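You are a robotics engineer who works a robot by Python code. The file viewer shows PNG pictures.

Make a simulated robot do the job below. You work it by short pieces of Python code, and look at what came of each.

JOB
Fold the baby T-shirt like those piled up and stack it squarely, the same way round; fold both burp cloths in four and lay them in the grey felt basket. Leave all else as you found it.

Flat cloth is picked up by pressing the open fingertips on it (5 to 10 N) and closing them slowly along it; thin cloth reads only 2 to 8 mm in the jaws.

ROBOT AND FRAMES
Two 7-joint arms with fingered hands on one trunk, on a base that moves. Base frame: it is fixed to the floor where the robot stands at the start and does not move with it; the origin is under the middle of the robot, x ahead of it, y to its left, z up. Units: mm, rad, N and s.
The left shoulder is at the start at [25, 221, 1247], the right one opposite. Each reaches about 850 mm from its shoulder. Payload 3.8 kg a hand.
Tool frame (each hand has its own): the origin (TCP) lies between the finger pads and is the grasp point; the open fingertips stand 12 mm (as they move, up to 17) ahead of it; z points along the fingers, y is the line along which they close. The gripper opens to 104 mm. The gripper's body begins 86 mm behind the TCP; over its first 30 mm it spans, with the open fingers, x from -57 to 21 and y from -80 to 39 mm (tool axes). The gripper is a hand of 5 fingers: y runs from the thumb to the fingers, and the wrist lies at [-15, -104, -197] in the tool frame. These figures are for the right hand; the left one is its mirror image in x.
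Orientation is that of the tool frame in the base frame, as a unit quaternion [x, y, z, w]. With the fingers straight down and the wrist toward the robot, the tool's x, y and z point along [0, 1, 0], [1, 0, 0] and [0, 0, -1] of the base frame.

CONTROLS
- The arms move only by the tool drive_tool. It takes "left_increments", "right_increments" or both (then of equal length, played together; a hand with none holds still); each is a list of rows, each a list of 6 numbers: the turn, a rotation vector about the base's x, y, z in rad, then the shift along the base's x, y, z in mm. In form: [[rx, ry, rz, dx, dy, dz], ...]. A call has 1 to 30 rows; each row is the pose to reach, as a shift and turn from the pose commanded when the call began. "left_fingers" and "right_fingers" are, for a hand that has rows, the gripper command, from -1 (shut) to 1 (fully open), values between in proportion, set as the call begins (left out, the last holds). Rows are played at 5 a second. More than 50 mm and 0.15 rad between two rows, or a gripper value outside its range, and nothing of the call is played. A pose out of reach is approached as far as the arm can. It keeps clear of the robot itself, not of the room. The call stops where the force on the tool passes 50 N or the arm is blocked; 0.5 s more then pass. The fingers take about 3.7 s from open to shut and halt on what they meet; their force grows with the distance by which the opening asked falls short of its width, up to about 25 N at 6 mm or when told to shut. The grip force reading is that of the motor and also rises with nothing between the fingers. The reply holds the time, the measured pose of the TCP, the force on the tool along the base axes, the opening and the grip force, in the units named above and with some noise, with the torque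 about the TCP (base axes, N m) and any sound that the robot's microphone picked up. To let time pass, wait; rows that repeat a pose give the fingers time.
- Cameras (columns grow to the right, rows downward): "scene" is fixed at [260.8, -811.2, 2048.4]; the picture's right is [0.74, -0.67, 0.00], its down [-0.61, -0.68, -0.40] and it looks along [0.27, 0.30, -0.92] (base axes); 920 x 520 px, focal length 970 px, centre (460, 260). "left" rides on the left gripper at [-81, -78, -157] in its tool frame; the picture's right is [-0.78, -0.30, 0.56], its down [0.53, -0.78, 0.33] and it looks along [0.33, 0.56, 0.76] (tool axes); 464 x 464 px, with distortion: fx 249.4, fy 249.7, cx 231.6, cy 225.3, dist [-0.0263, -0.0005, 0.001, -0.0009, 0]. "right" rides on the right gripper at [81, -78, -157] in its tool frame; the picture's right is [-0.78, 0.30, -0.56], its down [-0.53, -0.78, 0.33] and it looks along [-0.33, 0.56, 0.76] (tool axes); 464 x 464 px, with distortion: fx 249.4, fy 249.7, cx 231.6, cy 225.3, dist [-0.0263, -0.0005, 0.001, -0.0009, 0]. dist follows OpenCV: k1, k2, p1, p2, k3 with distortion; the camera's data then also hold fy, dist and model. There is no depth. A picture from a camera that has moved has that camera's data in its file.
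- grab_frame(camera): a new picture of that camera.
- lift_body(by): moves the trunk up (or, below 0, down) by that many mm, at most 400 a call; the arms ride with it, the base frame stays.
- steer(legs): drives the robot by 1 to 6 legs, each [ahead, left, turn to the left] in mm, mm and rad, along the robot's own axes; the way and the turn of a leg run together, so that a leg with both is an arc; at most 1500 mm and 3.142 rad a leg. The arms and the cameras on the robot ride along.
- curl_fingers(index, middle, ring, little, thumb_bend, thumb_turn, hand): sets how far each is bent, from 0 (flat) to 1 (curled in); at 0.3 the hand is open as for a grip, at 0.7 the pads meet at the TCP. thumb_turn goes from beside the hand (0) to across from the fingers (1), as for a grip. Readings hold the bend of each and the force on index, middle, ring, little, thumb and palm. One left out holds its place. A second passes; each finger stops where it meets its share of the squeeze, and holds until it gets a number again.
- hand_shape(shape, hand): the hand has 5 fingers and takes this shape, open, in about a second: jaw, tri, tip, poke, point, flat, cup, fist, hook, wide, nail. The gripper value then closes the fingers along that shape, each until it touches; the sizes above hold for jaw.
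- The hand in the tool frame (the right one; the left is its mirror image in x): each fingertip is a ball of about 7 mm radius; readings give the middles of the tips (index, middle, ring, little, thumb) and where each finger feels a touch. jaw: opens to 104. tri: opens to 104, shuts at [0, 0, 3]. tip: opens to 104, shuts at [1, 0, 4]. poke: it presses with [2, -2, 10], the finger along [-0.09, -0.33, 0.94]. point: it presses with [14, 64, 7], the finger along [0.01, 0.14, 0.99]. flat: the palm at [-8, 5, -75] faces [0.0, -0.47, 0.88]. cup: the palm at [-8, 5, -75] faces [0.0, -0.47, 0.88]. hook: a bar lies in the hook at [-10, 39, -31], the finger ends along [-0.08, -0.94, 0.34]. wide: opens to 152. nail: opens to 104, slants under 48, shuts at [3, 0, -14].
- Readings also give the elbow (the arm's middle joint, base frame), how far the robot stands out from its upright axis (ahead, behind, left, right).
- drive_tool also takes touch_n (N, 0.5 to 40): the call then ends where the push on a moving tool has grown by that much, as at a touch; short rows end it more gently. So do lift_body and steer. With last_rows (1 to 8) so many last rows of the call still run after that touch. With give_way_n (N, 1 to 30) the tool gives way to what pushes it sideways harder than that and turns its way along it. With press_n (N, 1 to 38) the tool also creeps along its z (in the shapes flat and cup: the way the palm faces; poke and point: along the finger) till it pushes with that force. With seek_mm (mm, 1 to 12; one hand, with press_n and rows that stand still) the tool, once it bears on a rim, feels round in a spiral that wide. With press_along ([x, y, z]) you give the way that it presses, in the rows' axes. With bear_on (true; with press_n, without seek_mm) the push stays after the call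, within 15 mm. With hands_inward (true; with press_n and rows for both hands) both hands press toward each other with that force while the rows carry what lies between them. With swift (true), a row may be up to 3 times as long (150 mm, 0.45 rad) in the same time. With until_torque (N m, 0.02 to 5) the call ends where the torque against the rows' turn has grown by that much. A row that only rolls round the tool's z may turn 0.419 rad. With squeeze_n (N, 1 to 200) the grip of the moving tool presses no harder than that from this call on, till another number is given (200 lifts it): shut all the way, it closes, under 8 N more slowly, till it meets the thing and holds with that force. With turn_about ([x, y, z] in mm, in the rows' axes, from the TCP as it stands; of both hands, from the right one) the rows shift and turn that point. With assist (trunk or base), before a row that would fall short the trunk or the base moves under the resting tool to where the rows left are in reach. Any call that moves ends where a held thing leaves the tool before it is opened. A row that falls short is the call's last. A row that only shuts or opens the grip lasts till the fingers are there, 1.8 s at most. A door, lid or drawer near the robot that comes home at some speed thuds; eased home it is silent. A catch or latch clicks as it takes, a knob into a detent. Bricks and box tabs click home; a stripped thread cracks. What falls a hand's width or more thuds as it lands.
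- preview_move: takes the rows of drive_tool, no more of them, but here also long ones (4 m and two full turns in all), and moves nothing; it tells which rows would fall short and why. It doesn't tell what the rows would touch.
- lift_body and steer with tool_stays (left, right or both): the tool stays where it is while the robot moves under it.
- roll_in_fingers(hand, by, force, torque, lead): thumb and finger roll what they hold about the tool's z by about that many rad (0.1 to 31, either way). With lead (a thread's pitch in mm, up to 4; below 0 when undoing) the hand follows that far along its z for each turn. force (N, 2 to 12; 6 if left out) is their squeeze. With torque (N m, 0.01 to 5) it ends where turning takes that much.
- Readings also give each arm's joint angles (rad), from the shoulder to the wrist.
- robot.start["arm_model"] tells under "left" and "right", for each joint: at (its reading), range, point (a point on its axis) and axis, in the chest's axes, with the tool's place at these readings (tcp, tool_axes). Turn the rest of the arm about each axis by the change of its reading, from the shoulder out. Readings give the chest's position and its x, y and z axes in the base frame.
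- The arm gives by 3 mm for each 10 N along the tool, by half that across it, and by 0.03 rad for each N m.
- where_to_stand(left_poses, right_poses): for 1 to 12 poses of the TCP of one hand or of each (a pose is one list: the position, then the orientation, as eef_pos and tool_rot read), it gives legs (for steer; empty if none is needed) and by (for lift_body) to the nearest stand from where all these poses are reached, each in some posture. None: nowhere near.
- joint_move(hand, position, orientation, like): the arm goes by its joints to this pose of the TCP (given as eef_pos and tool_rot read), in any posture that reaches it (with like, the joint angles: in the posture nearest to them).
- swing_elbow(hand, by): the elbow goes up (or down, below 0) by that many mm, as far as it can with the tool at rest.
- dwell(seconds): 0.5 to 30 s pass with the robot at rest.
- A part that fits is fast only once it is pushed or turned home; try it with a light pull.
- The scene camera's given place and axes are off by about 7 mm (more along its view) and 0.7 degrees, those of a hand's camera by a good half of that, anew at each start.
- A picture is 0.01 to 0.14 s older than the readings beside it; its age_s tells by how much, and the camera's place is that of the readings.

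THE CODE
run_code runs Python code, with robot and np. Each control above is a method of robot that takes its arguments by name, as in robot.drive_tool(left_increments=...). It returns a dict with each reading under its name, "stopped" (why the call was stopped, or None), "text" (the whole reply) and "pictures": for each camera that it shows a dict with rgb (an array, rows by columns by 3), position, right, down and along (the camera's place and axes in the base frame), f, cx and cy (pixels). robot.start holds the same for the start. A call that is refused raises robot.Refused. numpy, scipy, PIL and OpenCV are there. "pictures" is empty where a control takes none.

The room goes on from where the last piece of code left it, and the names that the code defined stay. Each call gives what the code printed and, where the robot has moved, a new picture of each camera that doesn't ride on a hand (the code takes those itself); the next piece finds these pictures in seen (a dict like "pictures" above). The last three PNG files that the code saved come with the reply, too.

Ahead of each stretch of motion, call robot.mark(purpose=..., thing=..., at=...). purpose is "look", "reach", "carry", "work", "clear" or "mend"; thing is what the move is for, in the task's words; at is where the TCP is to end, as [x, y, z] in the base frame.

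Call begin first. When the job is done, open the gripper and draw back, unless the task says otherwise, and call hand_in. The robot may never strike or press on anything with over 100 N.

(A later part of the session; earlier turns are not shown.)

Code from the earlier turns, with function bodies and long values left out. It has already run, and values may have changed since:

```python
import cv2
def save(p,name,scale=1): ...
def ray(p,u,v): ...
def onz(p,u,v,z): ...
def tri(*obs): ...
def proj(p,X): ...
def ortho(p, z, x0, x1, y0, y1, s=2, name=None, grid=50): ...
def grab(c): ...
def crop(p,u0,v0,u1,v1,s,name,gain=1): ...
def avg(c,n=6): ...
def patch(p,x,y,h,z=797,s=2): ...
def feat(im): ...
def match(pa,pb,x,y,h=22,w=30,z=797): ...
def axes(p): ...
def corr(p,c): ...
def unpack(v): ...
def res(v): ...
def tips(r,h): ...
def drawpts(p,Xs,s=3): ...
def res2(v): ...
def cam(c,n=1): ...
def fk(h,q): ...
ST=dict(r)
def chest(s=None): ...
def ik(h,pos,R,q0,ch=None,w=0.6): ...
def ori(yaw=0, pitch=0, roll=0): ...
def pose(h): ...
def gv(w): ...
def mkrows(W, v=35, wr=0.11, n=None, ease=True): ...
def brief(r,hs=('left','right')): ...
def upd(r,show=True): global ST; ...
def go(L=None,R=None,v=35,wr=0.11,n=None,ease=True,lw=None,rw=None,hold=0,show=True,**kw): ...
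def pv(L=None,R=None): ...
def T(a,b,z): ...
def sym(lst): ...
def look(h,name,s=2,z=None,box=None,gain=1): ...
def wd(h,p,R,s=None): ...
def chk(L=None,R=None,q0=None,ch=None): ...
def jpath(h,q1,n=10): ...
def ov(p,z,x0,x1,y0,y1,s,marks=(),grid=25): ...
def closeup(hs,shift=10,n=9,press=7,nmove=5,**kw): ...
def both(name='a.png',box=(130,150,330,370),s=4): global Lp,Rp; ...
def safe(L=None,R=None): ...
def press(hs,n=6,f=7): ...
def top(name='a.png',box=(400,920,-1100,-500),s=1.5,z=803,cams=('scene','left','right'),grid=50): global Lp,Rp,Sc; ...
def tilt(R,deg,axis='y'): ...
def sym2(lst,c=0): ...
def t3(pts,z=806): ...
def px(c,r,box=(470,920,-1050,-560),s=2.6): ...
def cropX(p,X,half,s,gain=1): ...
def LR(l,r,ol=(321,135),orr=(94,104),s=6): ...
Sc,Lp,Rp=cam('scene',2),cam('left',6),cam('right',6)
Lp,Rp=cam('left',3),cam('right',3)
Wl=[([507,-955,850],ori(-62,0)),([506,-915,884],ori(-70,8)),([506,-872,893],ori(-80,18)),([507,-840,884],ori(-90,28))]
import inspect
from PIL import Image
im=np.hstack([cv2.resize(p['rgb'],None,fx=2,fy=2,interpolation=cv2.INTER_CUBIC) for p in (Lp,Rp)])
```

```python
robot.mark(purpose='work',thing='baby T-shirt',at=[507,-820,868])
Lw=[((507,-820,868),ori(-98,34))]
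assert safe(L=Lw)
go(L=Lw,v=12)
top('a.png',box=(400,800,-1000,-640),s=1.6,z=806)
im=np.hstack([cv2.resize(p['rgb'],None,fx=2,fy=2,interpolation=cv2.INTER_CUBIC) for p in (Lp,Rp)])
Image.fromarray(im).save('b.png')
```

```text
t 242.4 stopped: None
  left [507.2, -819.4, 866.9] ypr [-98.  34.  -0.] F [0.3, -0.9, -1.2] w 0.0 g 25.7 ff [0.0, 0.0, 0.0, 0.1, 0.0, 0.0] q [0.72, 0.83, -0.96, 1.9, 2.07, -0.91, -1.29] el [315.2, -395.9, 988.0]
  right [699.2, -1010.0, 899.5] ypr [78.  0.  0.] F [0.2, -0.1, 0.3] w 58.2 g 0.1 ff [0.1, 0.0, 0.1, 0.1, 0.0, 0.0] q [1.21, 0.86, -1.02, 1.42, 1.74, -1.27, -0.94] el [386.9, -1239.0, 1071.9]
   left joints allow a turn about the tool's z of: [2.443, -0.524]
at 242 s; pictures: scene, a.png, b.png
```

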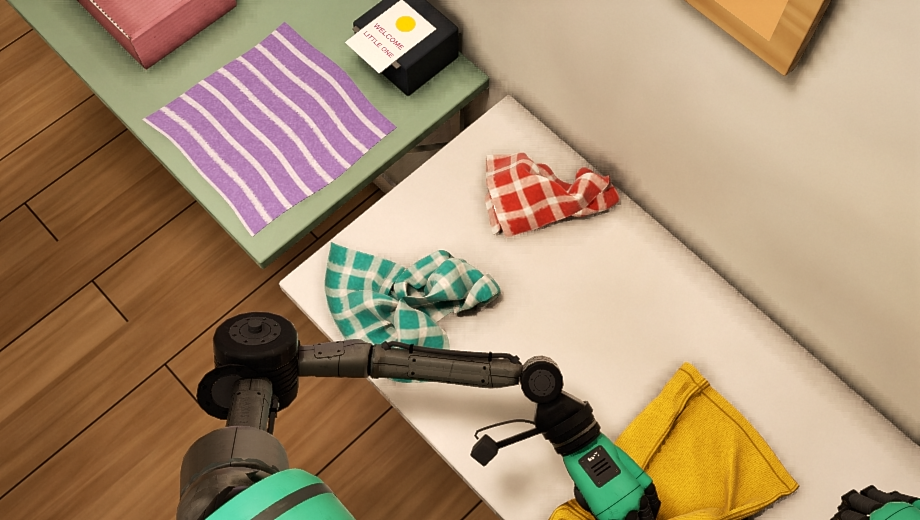

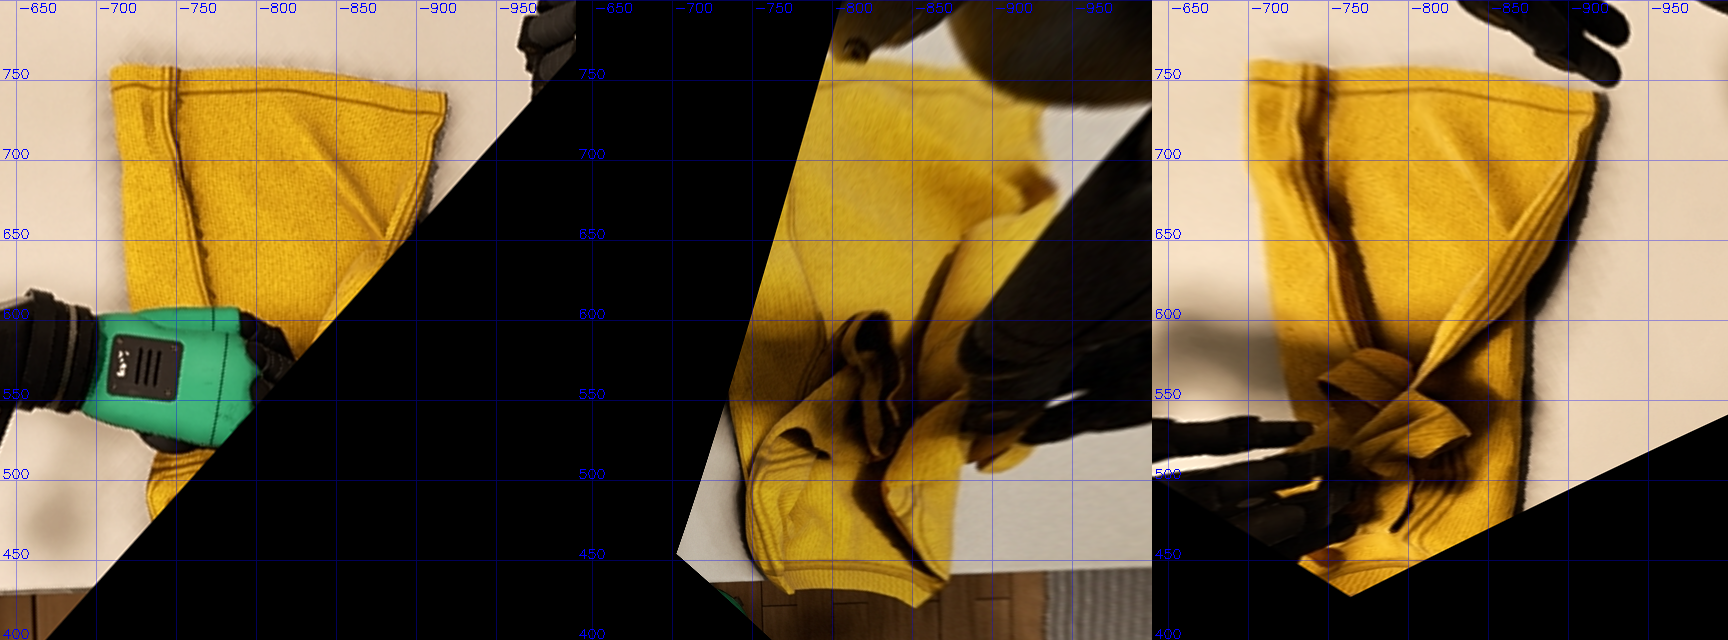

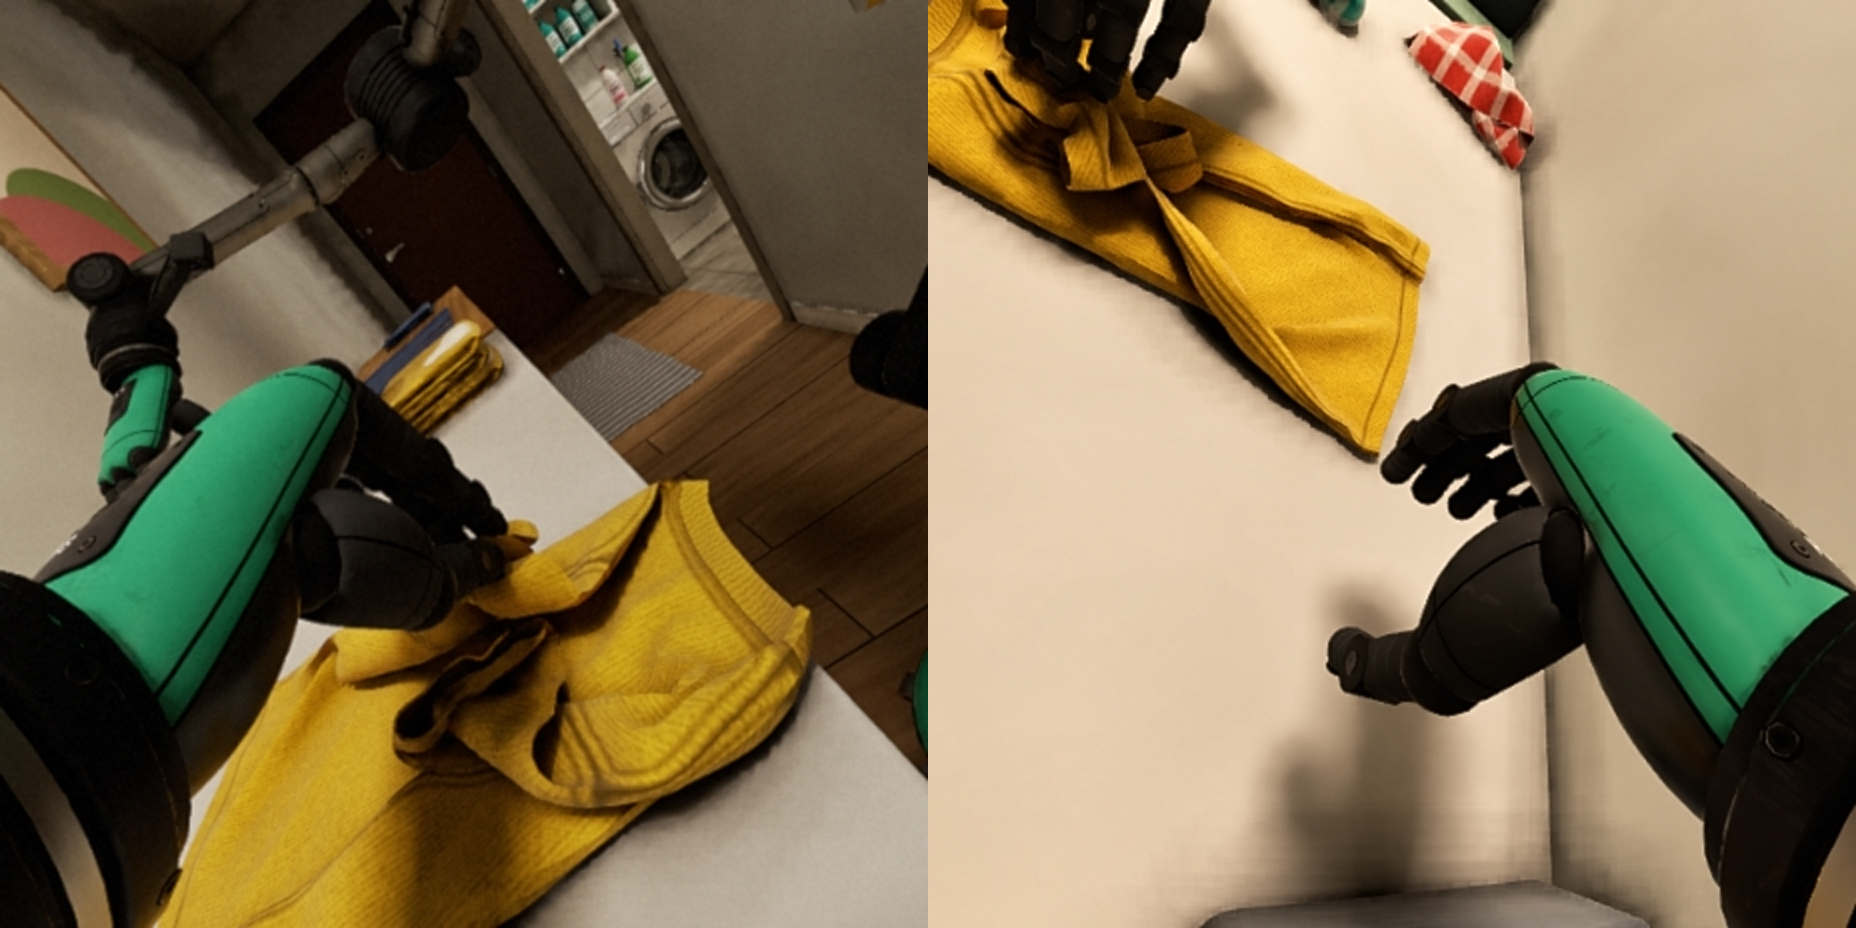

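```python
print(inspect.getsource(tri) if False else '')
def zoom(p,u0,v0,u1,v1,s,step=10):
    im=cv2.resize(p['rgb'][v0:v1,u0:u1],None,fx=s,fy=s,interpolation=cv2.INTER_CUBIC).copy()
    for u in range((u0//step+1)*step,u1,step):
        x=int((u-u0+0.5)*s); cv2.line(im,(x,0),(x,8),(0,0,255),1)
        if u%(2*step)==0: cv2.putText(im,str(u),(x-12,20),cv2.FONT_HERSHEY_SIMPLEX,0.4,(0,0,255),1)
    for v in range((v0//step+1)*step,v1,step):
        y=int((v-v0+0.5)*s); cv2.line(im,(0,y),(8,y),(0,0,255),1)
        if v%(2*step)==0: cv2.putText(im,str(v),(10,y+4),cv2.FONT_HERSHEY_SIMPLEX,0.4,(0,0,255),1)
    return im
Sc=cam('scene',3); Rp=cam('right',3)
a=zoom(Sc,680,420,820,520,6); b=zoom(Rp,100,90,260,240,4)
Image.fromarray(np.hstack([a,b])).save('a.png')
```

```text
at 242 s; pictures: a.png
```

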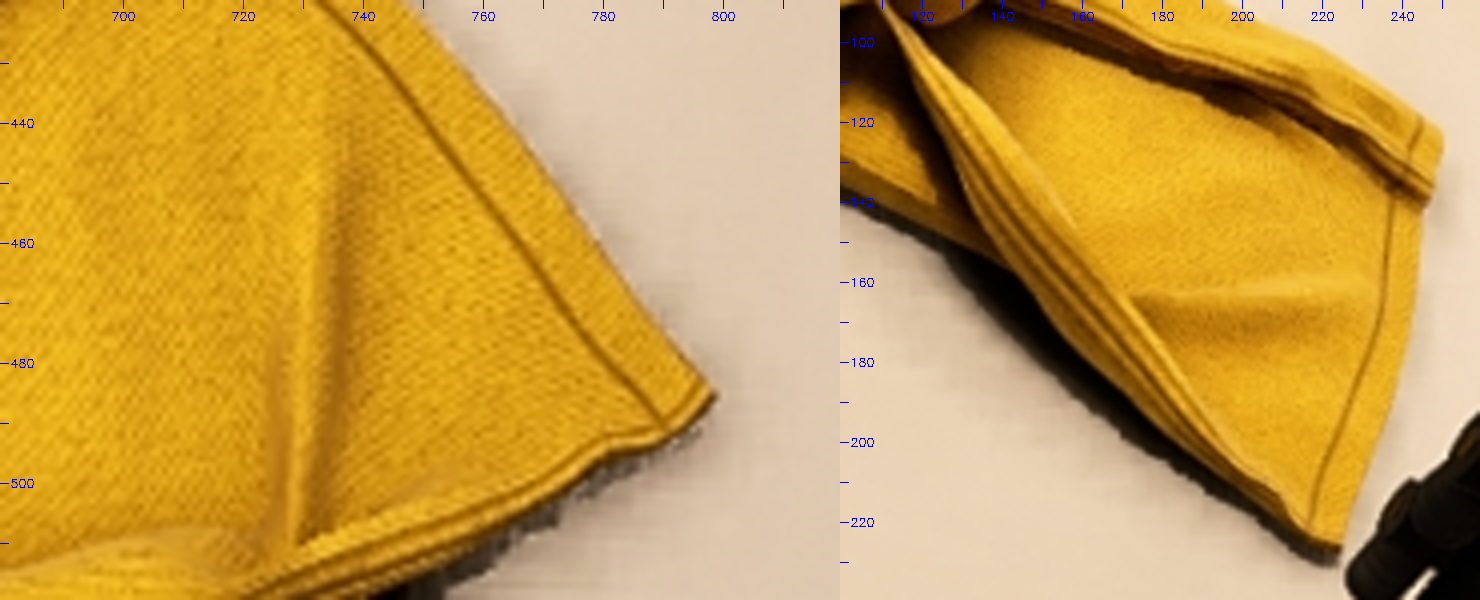

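```python
print(tri((Sc,798.5,485),(Rp,224,226)))
print(tri((Sc,791,491),(Rp,216.5,221)))
# curve matching of the side edge: top of the ridge
def raypts(p,u,v,zs): return np.array([onz(p,u,v,z) for z in zs])
edgeS=[(780,492),(770,496),(760,499),(750,502),(740,506),(730,510),(720,517)]
edgeR=np.array([(210,214),(200,206),(192,195),(182,180),(172,164),(160,149),(148,133),(136,117),(122,102)],float)
for u,v in edgeS:
    best=None
    for z in np.arange(800,860,0.5):
        P=onz(Sc,u,v,z); q=np.array(proj(Rp,P)).ravel()[:2]
        d=min(np.linalg.norm(q-(a+(b-a)*np.clip((q-a)@(b-a)/((b-a)@(b-a)),0,1))) for a,b in zip(edgeR[:-1],edgeR[1:]))
        if best is None or d<best[0]: best=(d,P)
    print((u,v),np.round(best[1],1),round(best[0],2))
print(tips(ST,'right'))
```

```text
(array([ 740.4, -917.7,  808.6]), [0.6, 0.6])
(array([ 727.3, -916.2,  810.2]), [0.1, 0.1])
(780, 492) [ 717.4 -907.9  806.5] 0.03
(770, 496) [ 704.5 -902.8  805.5] 0.11
(760, 499) [ 691.  -896.5  809. ] 0.05
(750, 502) [ 677.  -890.2  814. ] 0.08
(740, 506) [ 661.1 -884.6  822.5] 0.05
(730, 510) [ 645.9 -879.1  829.5] 0.04
(720, 517) [ 627.3 -876.   839.5] 0.02
[[  700.6434  -972.9492   895.922 ]
 [  716.5853  -975.8701   894.8147]
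 [  733.8634  -979.7267   899.2027]
 [  749.6259  -979.7271   912.013 ]
 [  691.468  -1046.7816   896.8755]]
at 242 s; pictures: none, as the robot has not moved
```

```python
def tiploc(h):
    p,R=pose(h)
    return R.inv().apply(tips(ST,h)-p)
TL=tiploc('right'); print(np.round(TL,1))
def at_tip(tl,target,R): return np.array(target,float)-R.apply(tl)
R1=ori(72,12)
th=TL[4]
path=[(650,-915,835),(650,-903,811),(660,-888,810.5),(680,-890,810.5),(700,-895,810.5)]
Rw=[(at_tip(th,p,R1),R1) for p in path]
for p,R in Rw: print(np.round(p,1), np.round(p+R.apply(TL[1]),1))
assert safe(R=Rw)
robot.mark(purpose='reach',thing='baby T-shirt',at=[float(v) for v in Rw[-1][0]])
go(R=Rw[:2],v=30)
go(R=Rw[2:],v=9)
top('a.png',box=(400,800,-1000,-640),s=1.6,z=806)
im=np.hstack([cv2.resize(p['rgb'],None,fx=2,fy=2,interpolation=cv2.INTER_CUBIC) for p in (Lp,Rp)])
Image.fromarray(im).save('b.png')
```

```text
[[  6.4  36.5   3.8]
 [ -9.8  37.    4.9]
 [-27.5  36.9   0.5]
 [-42.9  40.3 -12.3]
 [ -0.2 -37.6   2.4]]
[ 661.  -880.4  845.2] [ 681.8 -848.1  848.1]
[ 661.  -868.4  821.2] [ 681.8 -836.1  824.1]
[ 671.  -853.4  820.7] [ 691.8 -821.1  823.6]
[ 691.  -855.4  820.7] [ 711.8 -823.1  823.6]
[ 711.  -860.4  820.7] [ 731.8 -828.1  823.6]
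t 244.3 stopped: None
  left [507.1, -819.6, 867.1] ypr [-98.  34.   0.] F [0.3, -1.0, -1.2] w 0.0 g 24.9 ff [0.0, 0.1, 0.1, 0.1, 0.0, 0.0] q [0.72, 0.83, -0.96, 1.9, 2.07, -0.91, -1.28] el [315.2, -395.9, 988.0]
  right [661.5, -868.3, 821.7] ypr [72. 12. -0.] F [0.3, -0.2, 0.3] w 58.2 g 0.1 ff [0.0, 0.1, 0.1, 0.2, 0.0, 0.0] q [1.0, 0.76, -1.1, 1.62, 1.58, -0.82, -0.7] el [378.0, -1215.9, 1018.0]
   right joints allow a turn about the tool's z of: [2.443, -2.443]
t 246.2 stopped: None
  left [506.9, -819.4, 867.1] ypr [-98.  34.   0.] F [0.3, -1.1, -1.1] w 0.0 g 24.8 ff [0.0, 0.0, 0.0, 0.0, 0.1, 0.0] q [0.72, 0.83, -0.96, 1.9, 2.07, -0.91, -1.28] el [315.2, -395.9, 988.0]
  right [710.5, -860.5, 821.9] ypr [72. 12.  0.] F [-1.2, -0.2, 3.5] w 62.4 g 0.1 ff [0.0, 0.1, 0.0, 0.0, 3.6, 0.1] q [1.06, 0.61, -1.09, 1.37, 1.65, -0.87, -0.82] el [404.9, -1182.0, 1017.8]
   right joints allow a turn about the tool's z of: [3.491, -1.222]
at 246 s; pictures: scene, a.png, b.png
```

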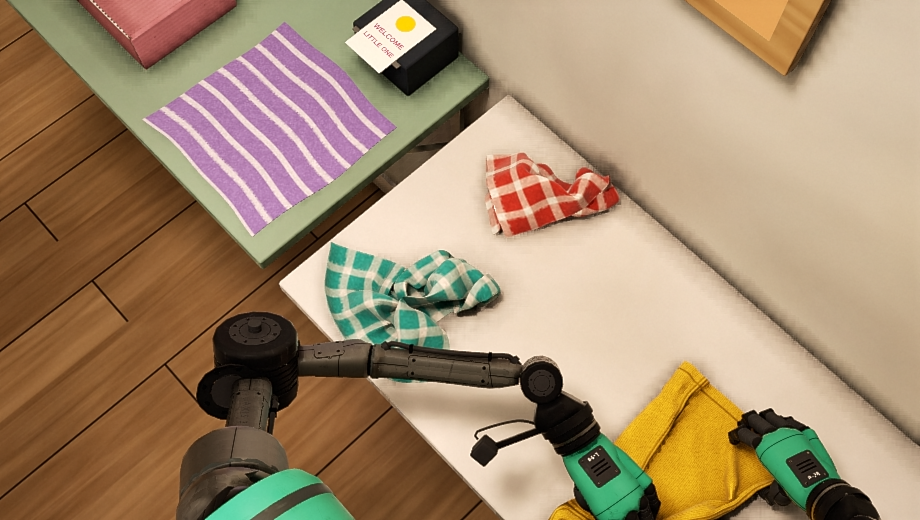

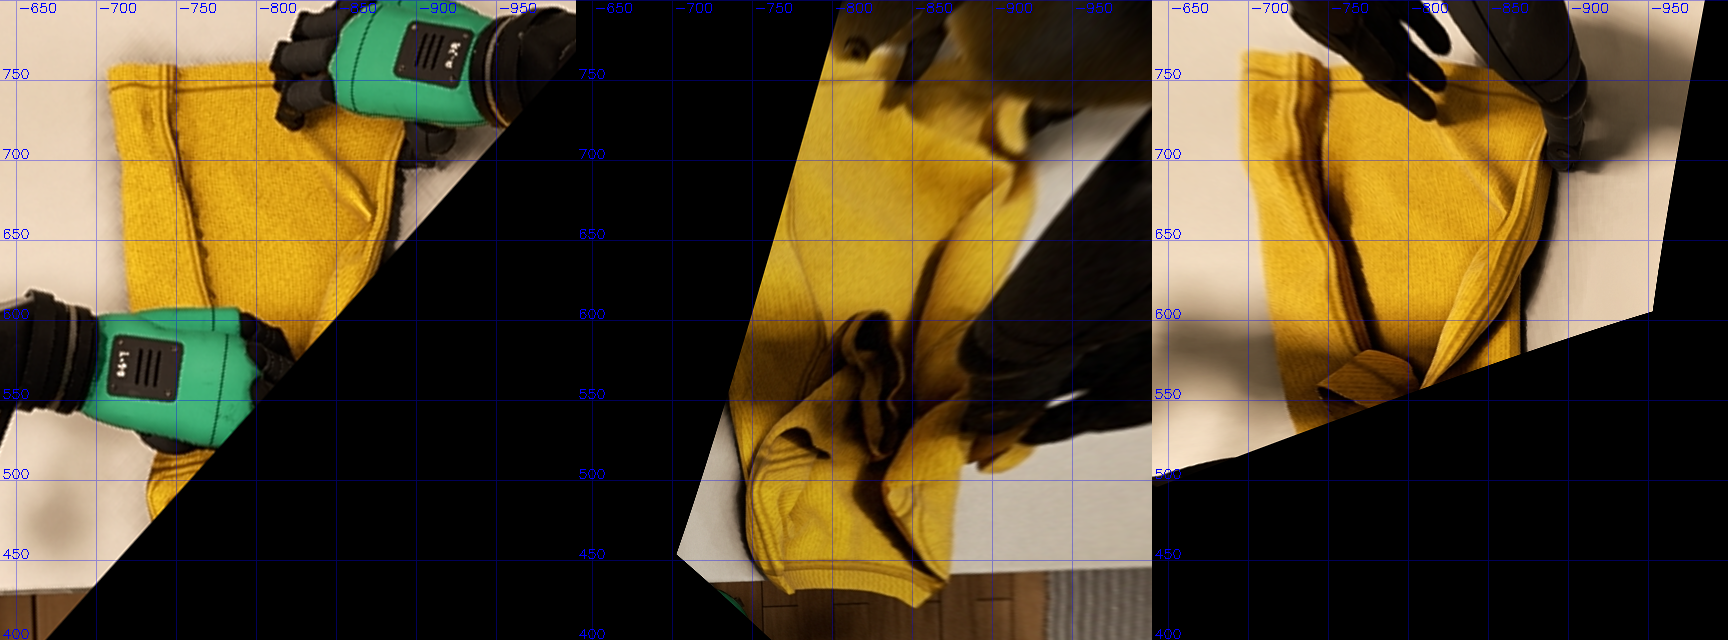

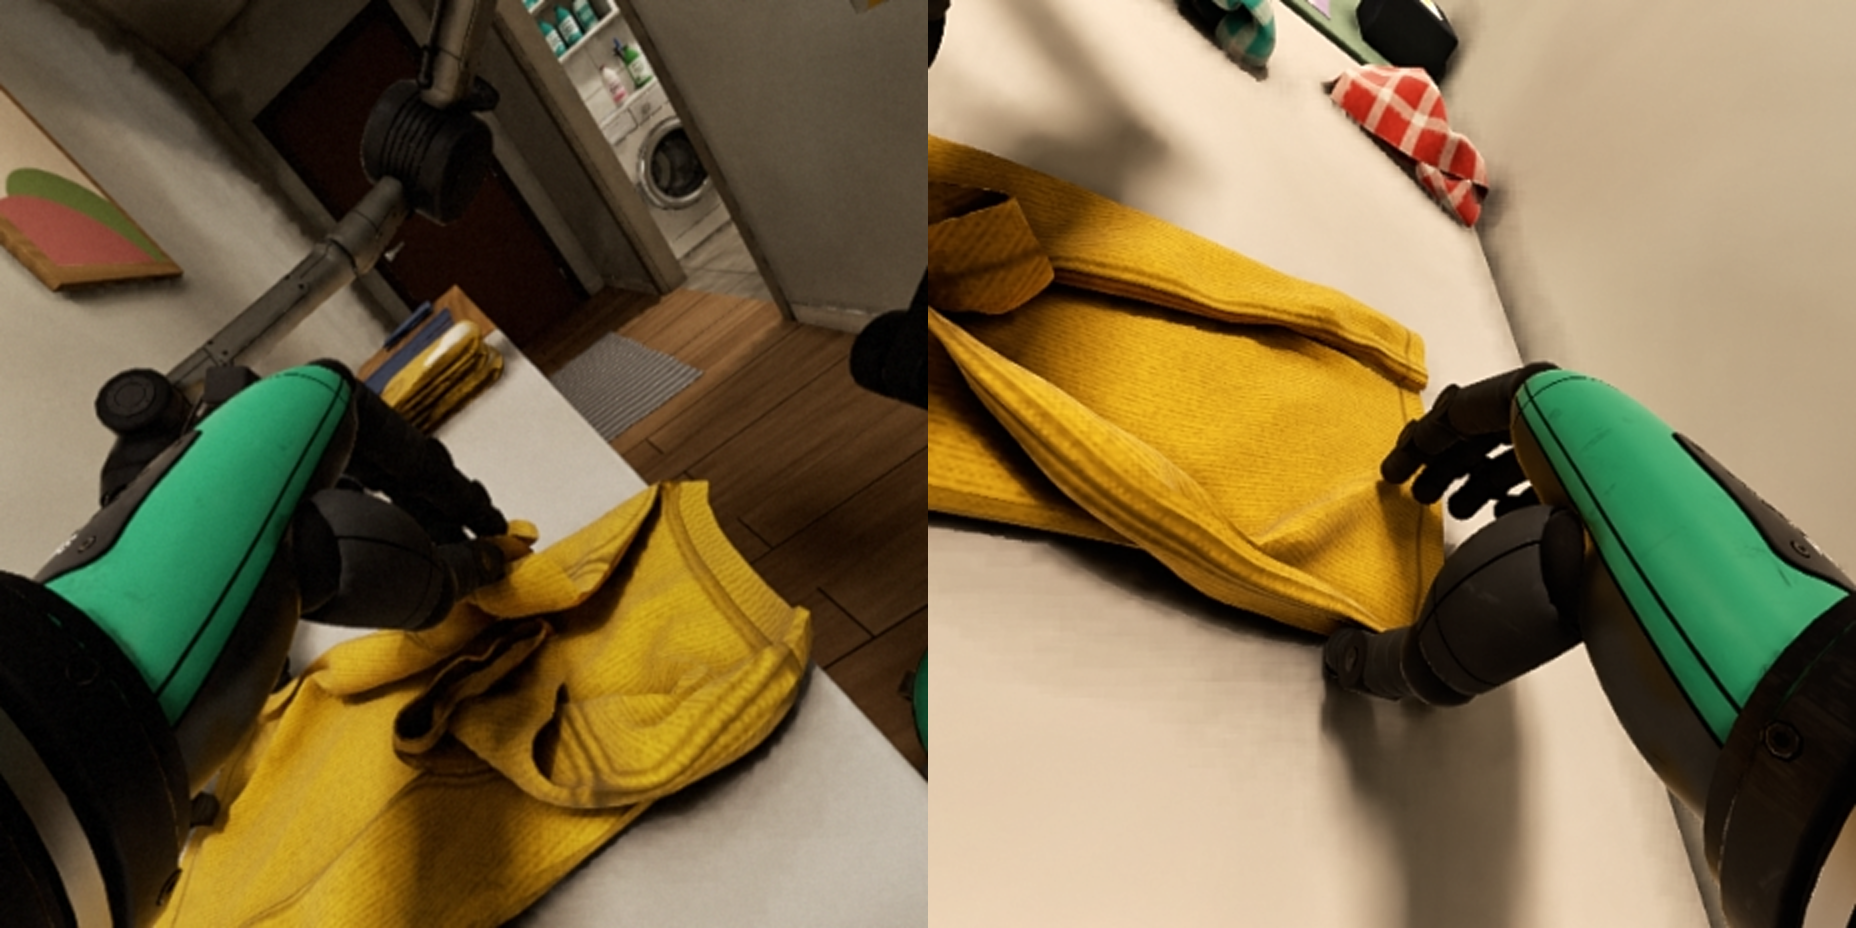

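```python
Sc=cam('scene',3); Rp=cam('right',3); Lp=cam('left',3)
a=zoom(Sc,700,440,820,520,6); b=zoom(Rp,130,250,270,370,4); c=zoom(Lp,90,310,190,430,4)
Image.fromarray(np.hstack([a,b,c])).save('a.png')
print(np.round(tips(ST,'right'),1))
```

```text
[[ 715.9 -823.9  825.8]
 [ 731.5 -828.3  824.8]
 [ 748.  -834.8  829.1]
 [ 762.9 -839.1  842.3]
 [ 698.9 -895.5  809.7]]
at 246 s; pictures: a.png
```

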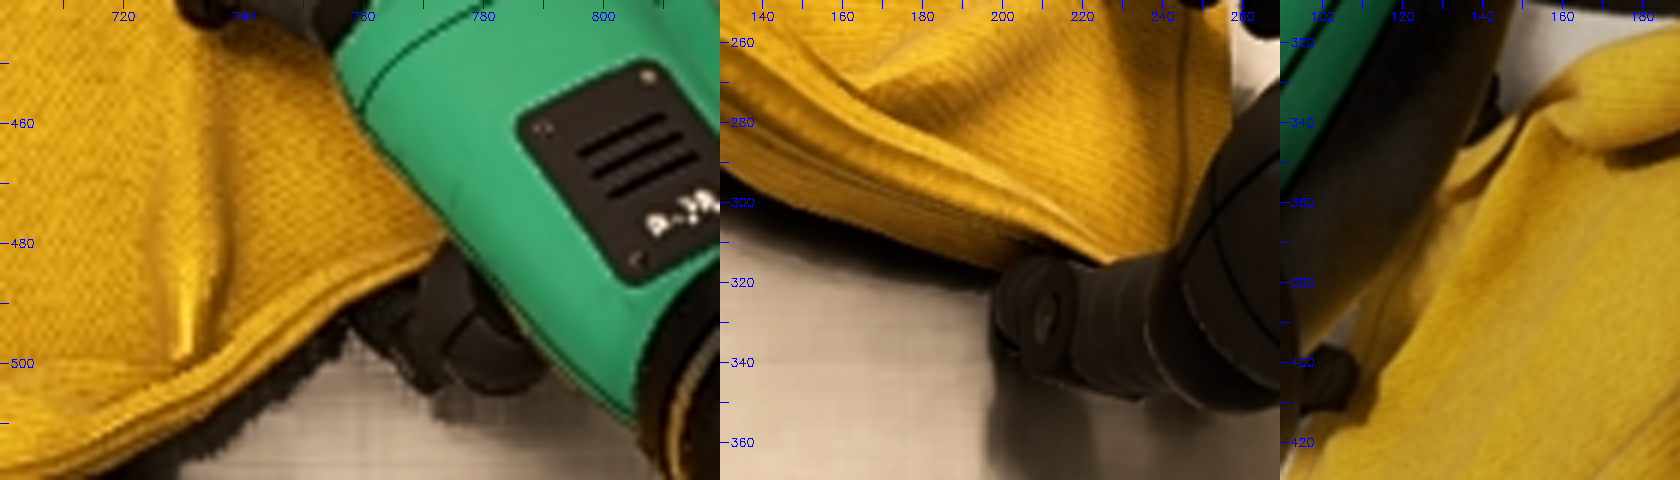

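```python
R2=ori(76,3)
tgt=at_tip(np.array([0,-19.5,2.8]),(700,-893,811.5),R2); print(tgt)
assert safe(R=[(tgt,R2)])
go(R=[(tgt,R2)],rw=22,n=7,ease=False,hold=1)
print(np.round(tips(ST,'right'),1))
Rp=cam('right',2); b=zoom(Rp,130,220,300,370,4)
press(['right'],4,6)
closeup(['right'],-9,n=7,press=5,nmove=4)
print(np.round(tips(ST,'right'),1))
Sc=cam('scene',3); Rp=cam('right',3); Lp=cam('left',3)
c=zoom(Rp,130,220,300,370,4)
Image.fromarray(np.hstack([b,c])).save('a.png')
```

```text
[ 704.6756 -874.2474  815.3167]
t 248.3 stopped: None
  left [507.1, -819.5, 867.0] ypr [-98.  34.   0.] F [0.4, -0.8, -1.1] w 0.0 g 24.9 ff [0.1, 0.1, 0.0, 0.1, 0.0, 0.0] q [0.72, 0.83, -0.96, 1.9, 2.07, -0.91, -1.28] el [315.2, -395.9, 988.0]
  right [704.9, -874.2, 814.4] ypr [76.  3. -0.] F [-0.4, 0.1, 1.5] w 10.7 g 1.3 ff [0.0, 0.0, 0.0, 0.0, 0.0, 0.0] q [1.14, 0.58, -1.15, 1.32, 1.59, -1.0, -0.81] el [419.1, -1172.0, 1030.0]
   right joints allow a turn about the tool's z of: [3.316, -1.047]
[[ 700.  -865.1  812.1]
 [ 718.  -867.1  812. ]
 [ 733.6 -876.7  815.1]
 [ 746.7 -878.   826.4]
 [ 702.5 -886.5  811.6]]
t 249.8 stopped: None
  left [506.7, -819.4, 867.2] ypr [-98.  34.   0.] F [0.3, -0.9, -1.2] w 0.0 g 25.3 ff [0.0, 0.0, 0.0, 0.1, 0.0, 0.0] q [0.72, 0.83, -0.96, 1.9, 2.07, -0.91, -1.28] el [315.2, -395.9, 988.0]
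  right [704.9, -873.9, 813.9] ypr [76.  3. -0.] F [0.6, 0.4, 5.6] w 7.3 g 0.8 ff [0.0, 0.0, 0.1, 0.0, 1.0, 0.0] q [1.13, 0.58, -1.15, 1.32, 1.59, -1.0, -0.82] el [418.0, -1172.0, 1028.9]
   right joints allow a turn about the tool's z of: [3.316, -1.047]
t 251.6 stopped: None
  left [506.7, -819.5, 867.2] ypr [-98.  34.  -0.] F [0.2, -1.0, -1.3] w 0.0 g 25.1 ff [0.0, 0.0, 0.0, 0.1, 0.0, 0.0] q [0.72, 0.83, -0.96, 1.9, 2.07, -0.91, -1.28] el [315.2, -395.9, 988.0]
  right [703.1, -882.3, 814.2] ypr [76.  3. -0.] F [0.4, -0.2, 6.3] w 0.0 g 24.4 ff [0.0, 0.0, 0.1, 0.0, 0.0, 0.0] q [1.13, 0.6, -1.14, 1.34, 1.6, -1.0, -0.83] el [414.9, -1178.1, 1029.0]
   right joints allow a turn about the tool's z of: [3.491, -1.047]
[[ 696.8 -876.3  810.9]
 [ 716.  -879.7  812.5]
 [ 730.4 -889.5  814.6]
 [ 744.9 -891.6  827.1]
 [ 703.9 -891.   811.2]]
at 252 s; pictures: scene, a.png
```

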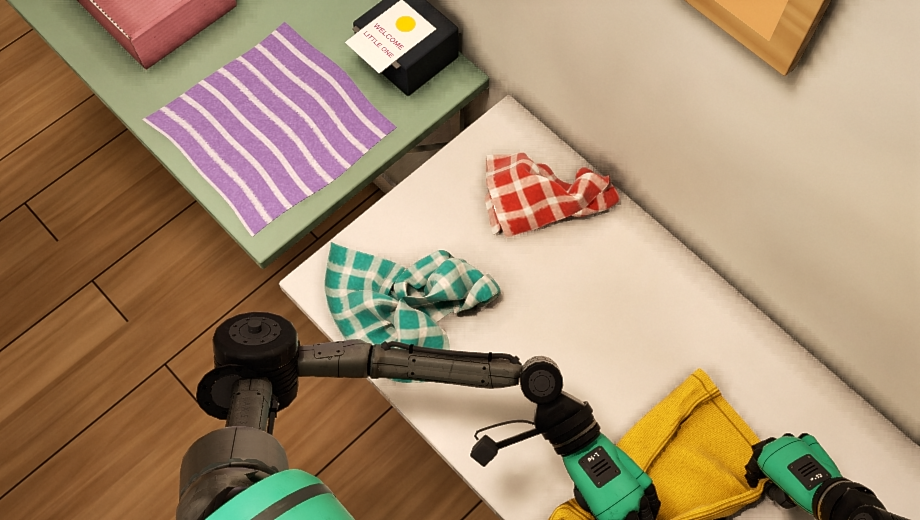

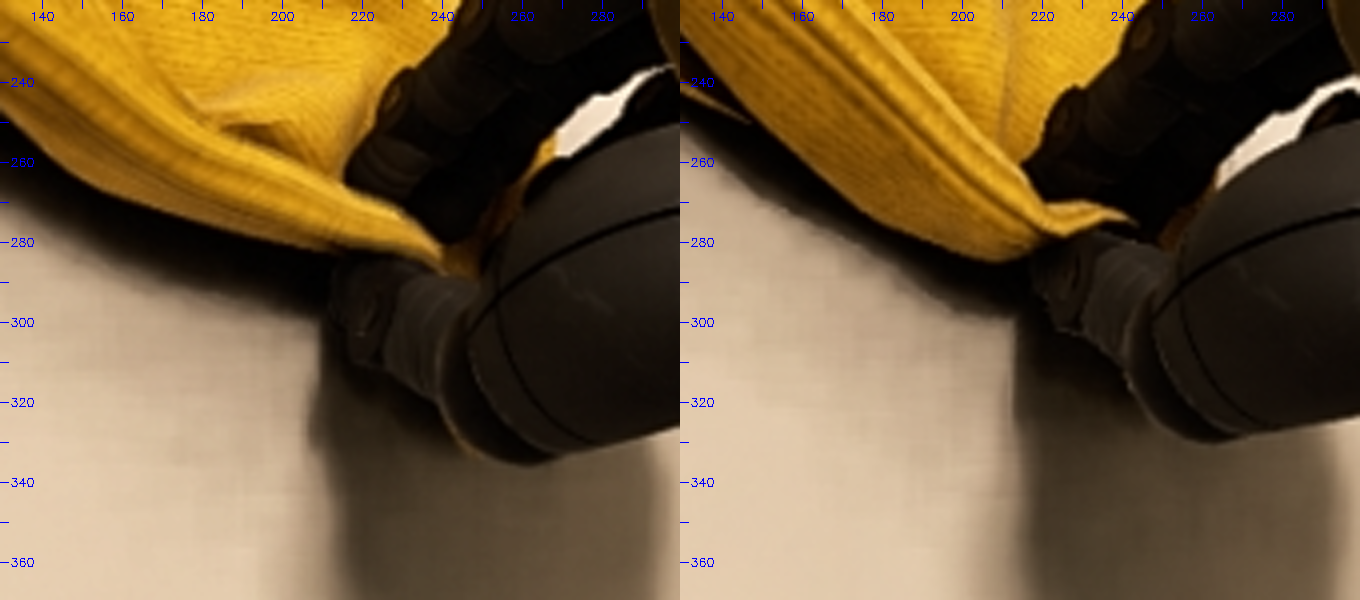

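```python
top('a.png',box=(400,800,-1000,-640),s=1.6,z=806)
print(gv(22),gv(58),gv(10))
```

```text
-0.5769230769230769 0.11538461538461542 -0.8076923076923077
at 252 s; pictures: a.png
```

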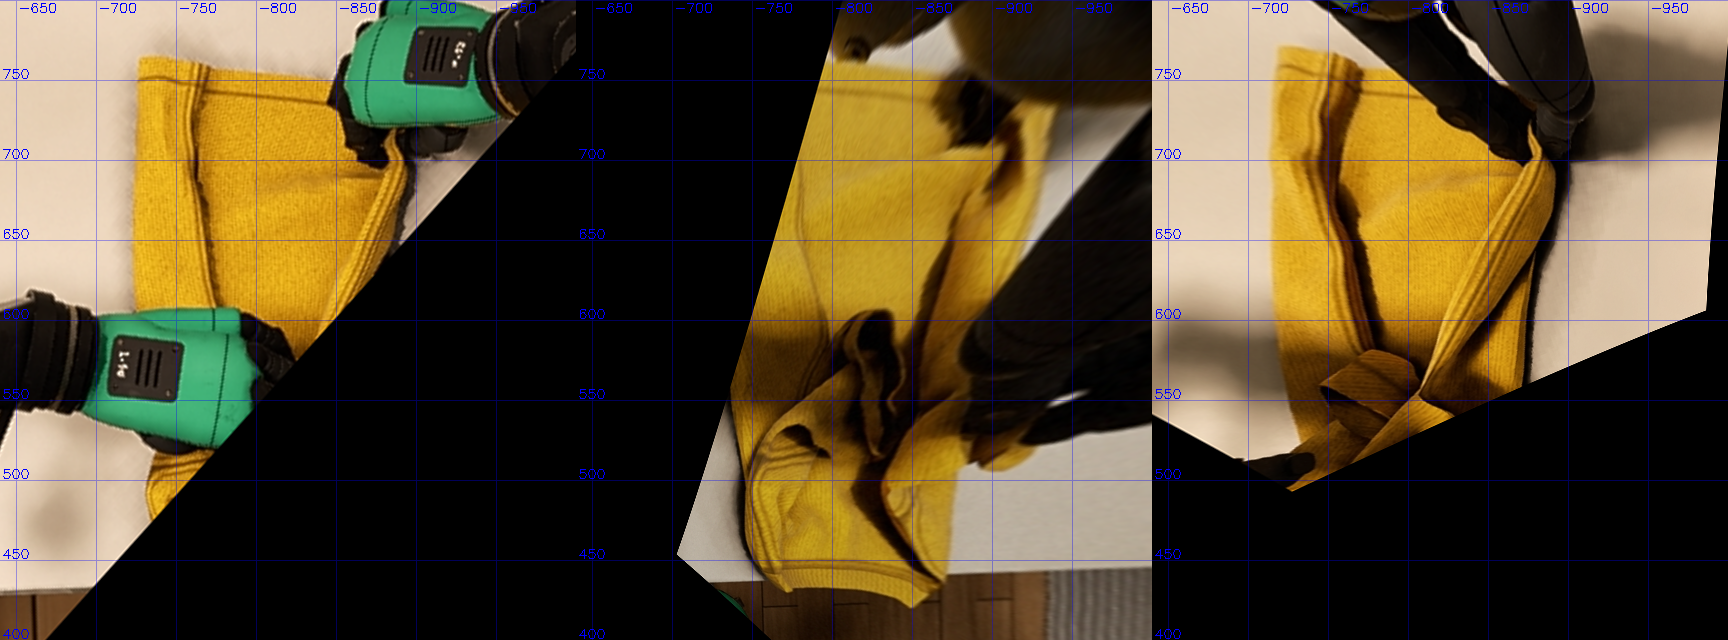

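```python
robot.mark(purpose='work',thing='baby T-shirt',at=[700,-862,852])
Rw=[((702,-880,832),ori(80,0)),((700,-862,852),ori(84,-4))]
assert safe(R=Rw)
go(R=Rw,v=12)
top('a.png',box=(400,800,-1000,-640),s=1.6,z=806)
im=np.hstack([cv2.resize(p['rgb'],None,fx=2,fy=2,interpolation=cv2.INTER_CUBIC) for p in (Lp,Rp)])
Image.fromarray(im).save('b.png')
```

```text
t 253.1 stopped: None
  left [507.1, -819.4, 867.1] ypr [-98.  34.   0.] F [0.1, -1.0, -1.1] w 0.0 g 25.1 ff [0.0, 0.0, 0.0, 0.1, 0.0, 0.1] q [0.72, 0.83, -0.96, 1.9, 2.07, -0.91, -1.28] el [315.2, -395.9, 988.0]
  right [700.2, -862.8, 848.5] ypr [84. -4.  0.] F [0.1, 0.1, 0.3] w 0.0 g 25.2 ff [0.0, 0.0, 0.0, 0.0, 0.0, 0.0] q [1.26, 0.5, -1.19, 1.28, 1.56, -1.2, -0.81] el [441.9, -1148.8, 1053.0]
   right joints allow a turn about the tool's z of: [3.316, -0.873]
at 253 s; pictures: scene, a.png, b.png
```

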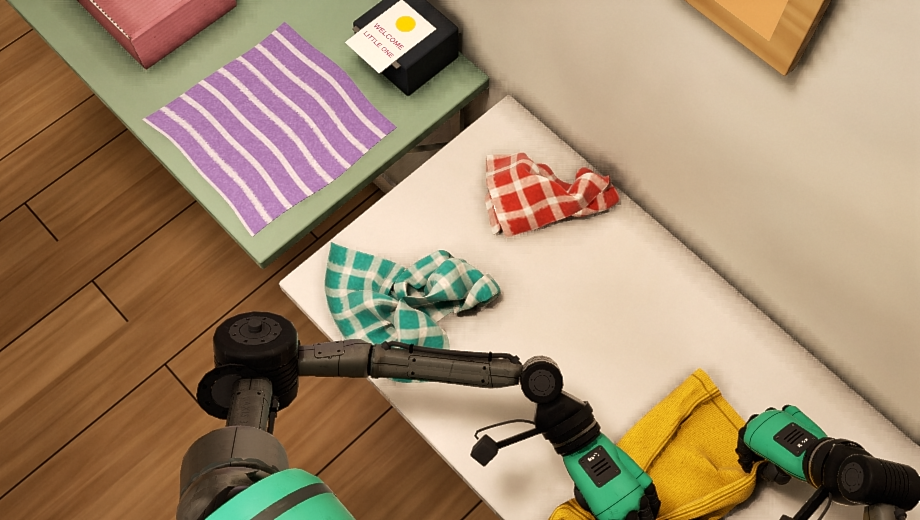

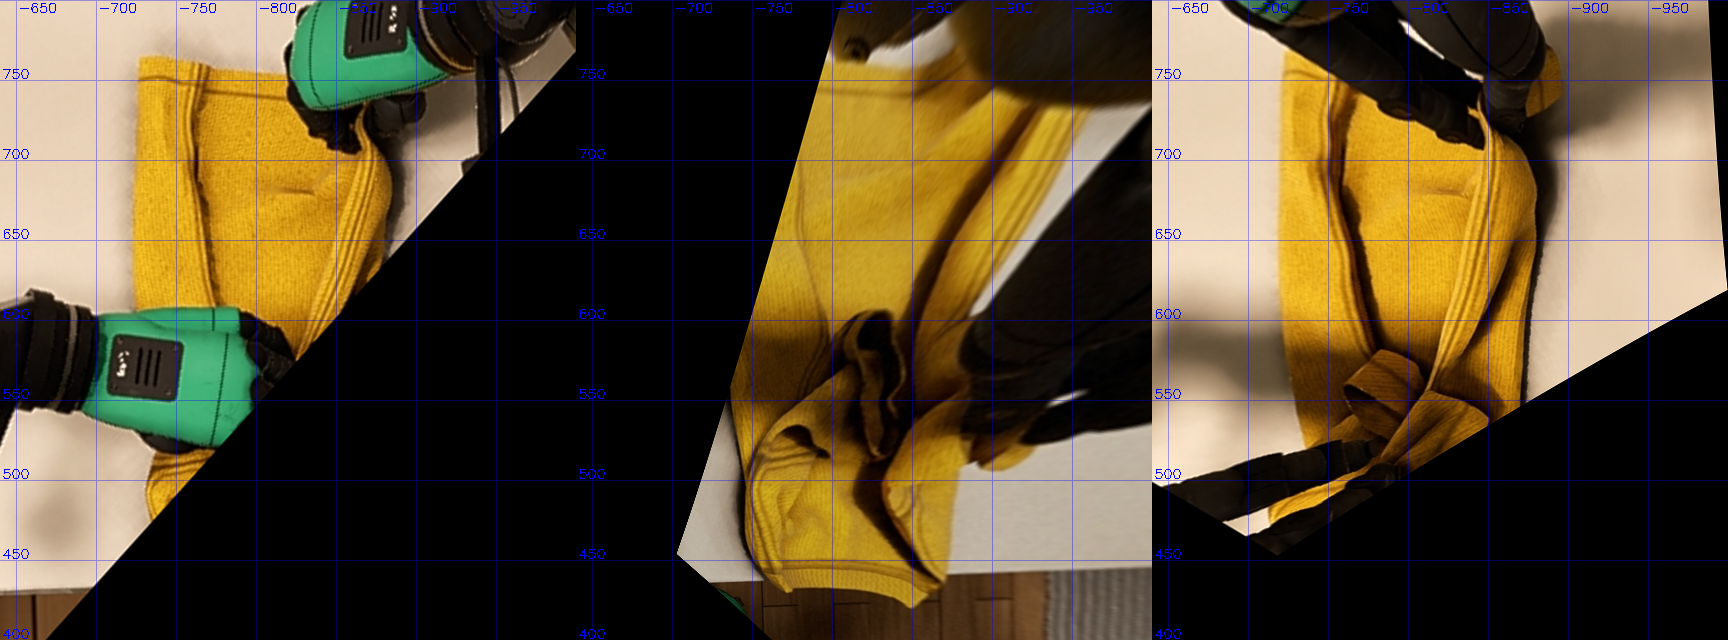

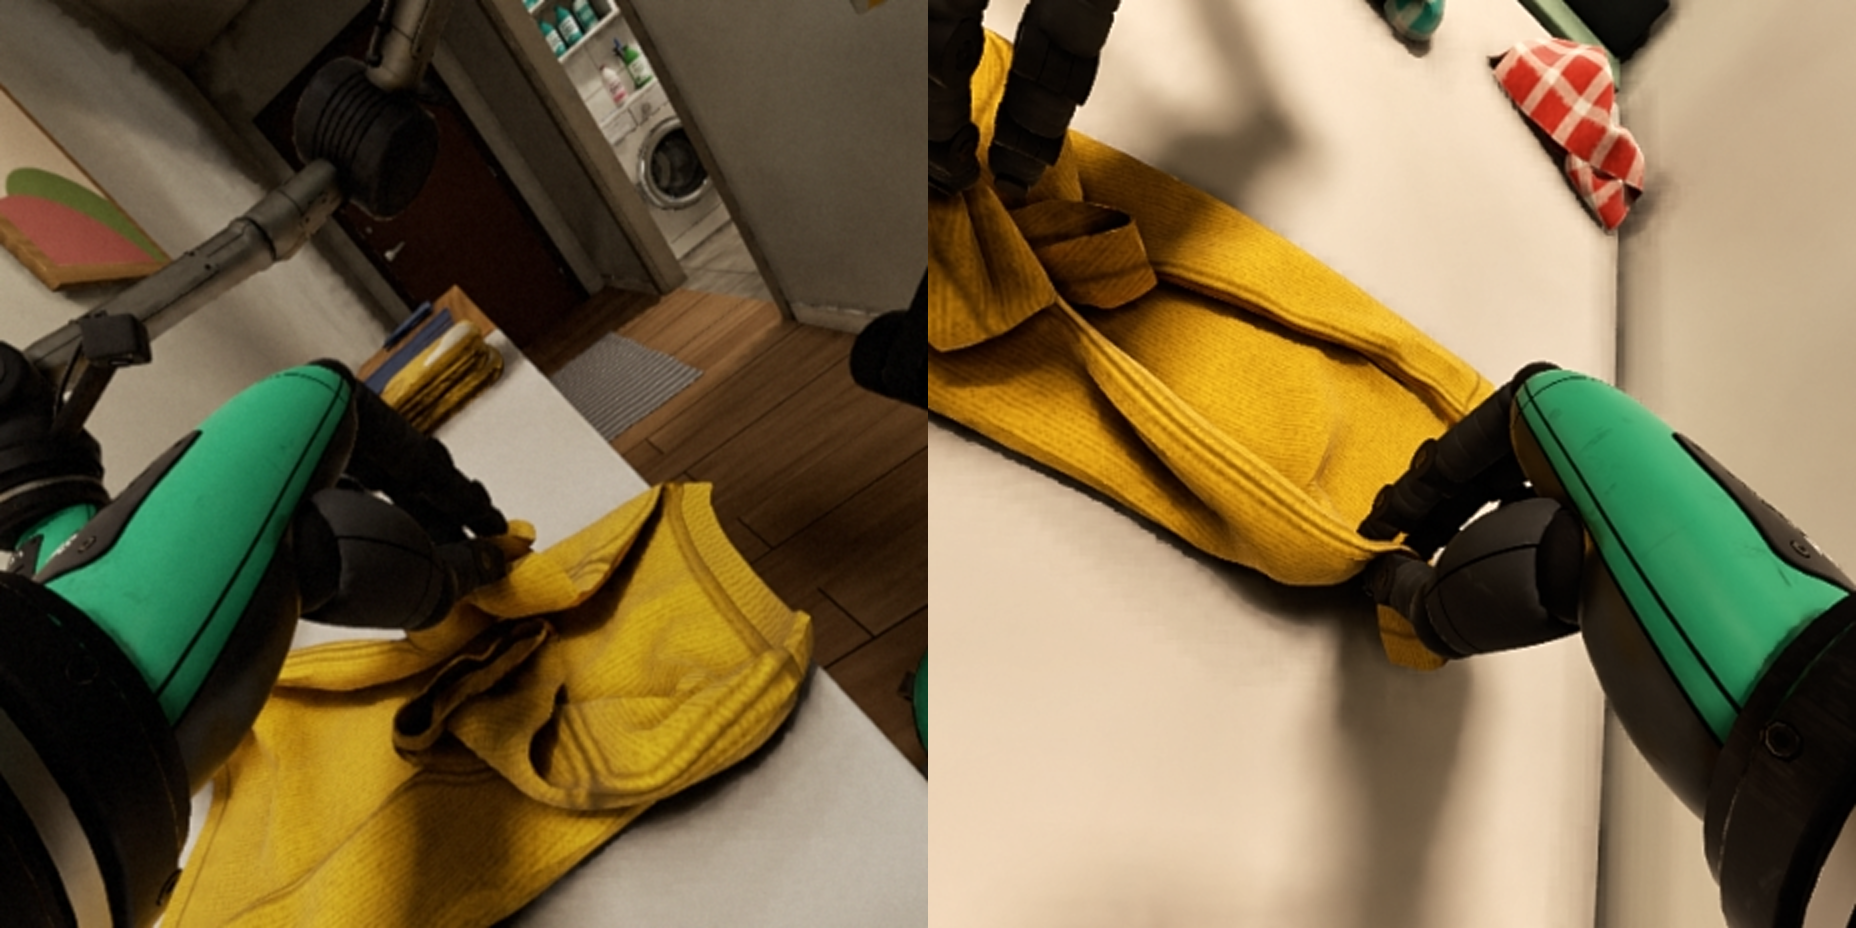

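```python
for yw,pt in [(100,-22),(96,-18),(92,-14)]:
    Rw=[((700,-848,846),ori((84+yw)/2,(pt-4)/2)),((700,-834,831),ori(yw,pt))]
    Lw=[((507,-814,856),ori(-103,39)),((507,-811,841),ori(-108,43))]
    ok=safe(L=Lw,R=Rw); print(yw,pt,ok)
    if ok: break
print([ (j['range']) for j in robot.start['arm_model']['right']['joints']] if 'joints' in robot.start['arm_model']['right'] else robot.start['arm_model']['right'].keys())
```

```text
100 -22 True
dict_keys(['at', 'range', 'point', 'axis', 'slides', 'tcp', 'tool_axes'])
at 253 s; pictures: scene
```

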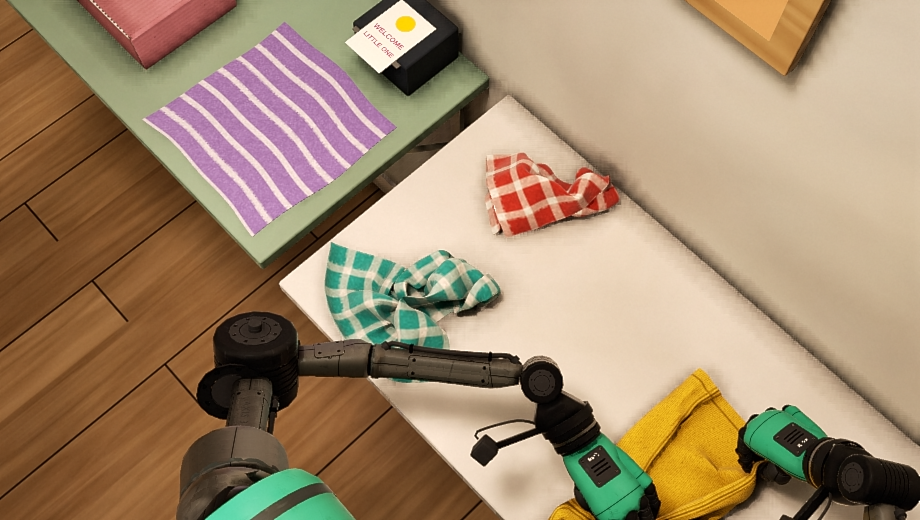

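```python
robot.mark(purpose='work',thing='baby T-shirt',at=[700,-834,831])
go(L=Lw,R=Rw,v=10,wr=0.07,touch_n=5)
top('a.png',box=(400,800,-1000,-640),s=1.6,z=806)
im=np.hstack([cv2.resize(p['rgb'],None,fx=2,fy=2,interpolation=cv2.INTER_CUBIC) for p in (Lp,Rp)])
Image.fromarray(im).save('b.png')
```

```text
t 255.3 stopped: None
  left [507.1, -811.4, 841.6] ypr [-108.   43.   -0.] F [0.1, -1.2, -0.8] w 0.0 g 25.4 ff [0.1, 0.0, 0.0, 0.0, 0.0, 0.0] q [0.67, 0.69, -0.92, 1.62, 2.26, -1.2, -1.59] el [320.9, -426.9, 961.0]
  right [699.6, -833.5, 831.0] ypr [100. -22.  -0.] F [0.0, -0.6, 1.3] w 0.0 g 25.1 ff [0.0, 0.0, 0.0, 0.0, 0.1, 0.1] q [1.38, 0.22, -1.34, 1.04, 1.44, -1.39, -0.97] el [470.1, -1070.0, 1073.1]
   left joints allow a turn about the tool's z of: [1.92, -1.047] | right joints allow a turn about the tool's z of: [3.142, -0.524]
at 257 s; pictures: scene, a.png, b.png
```

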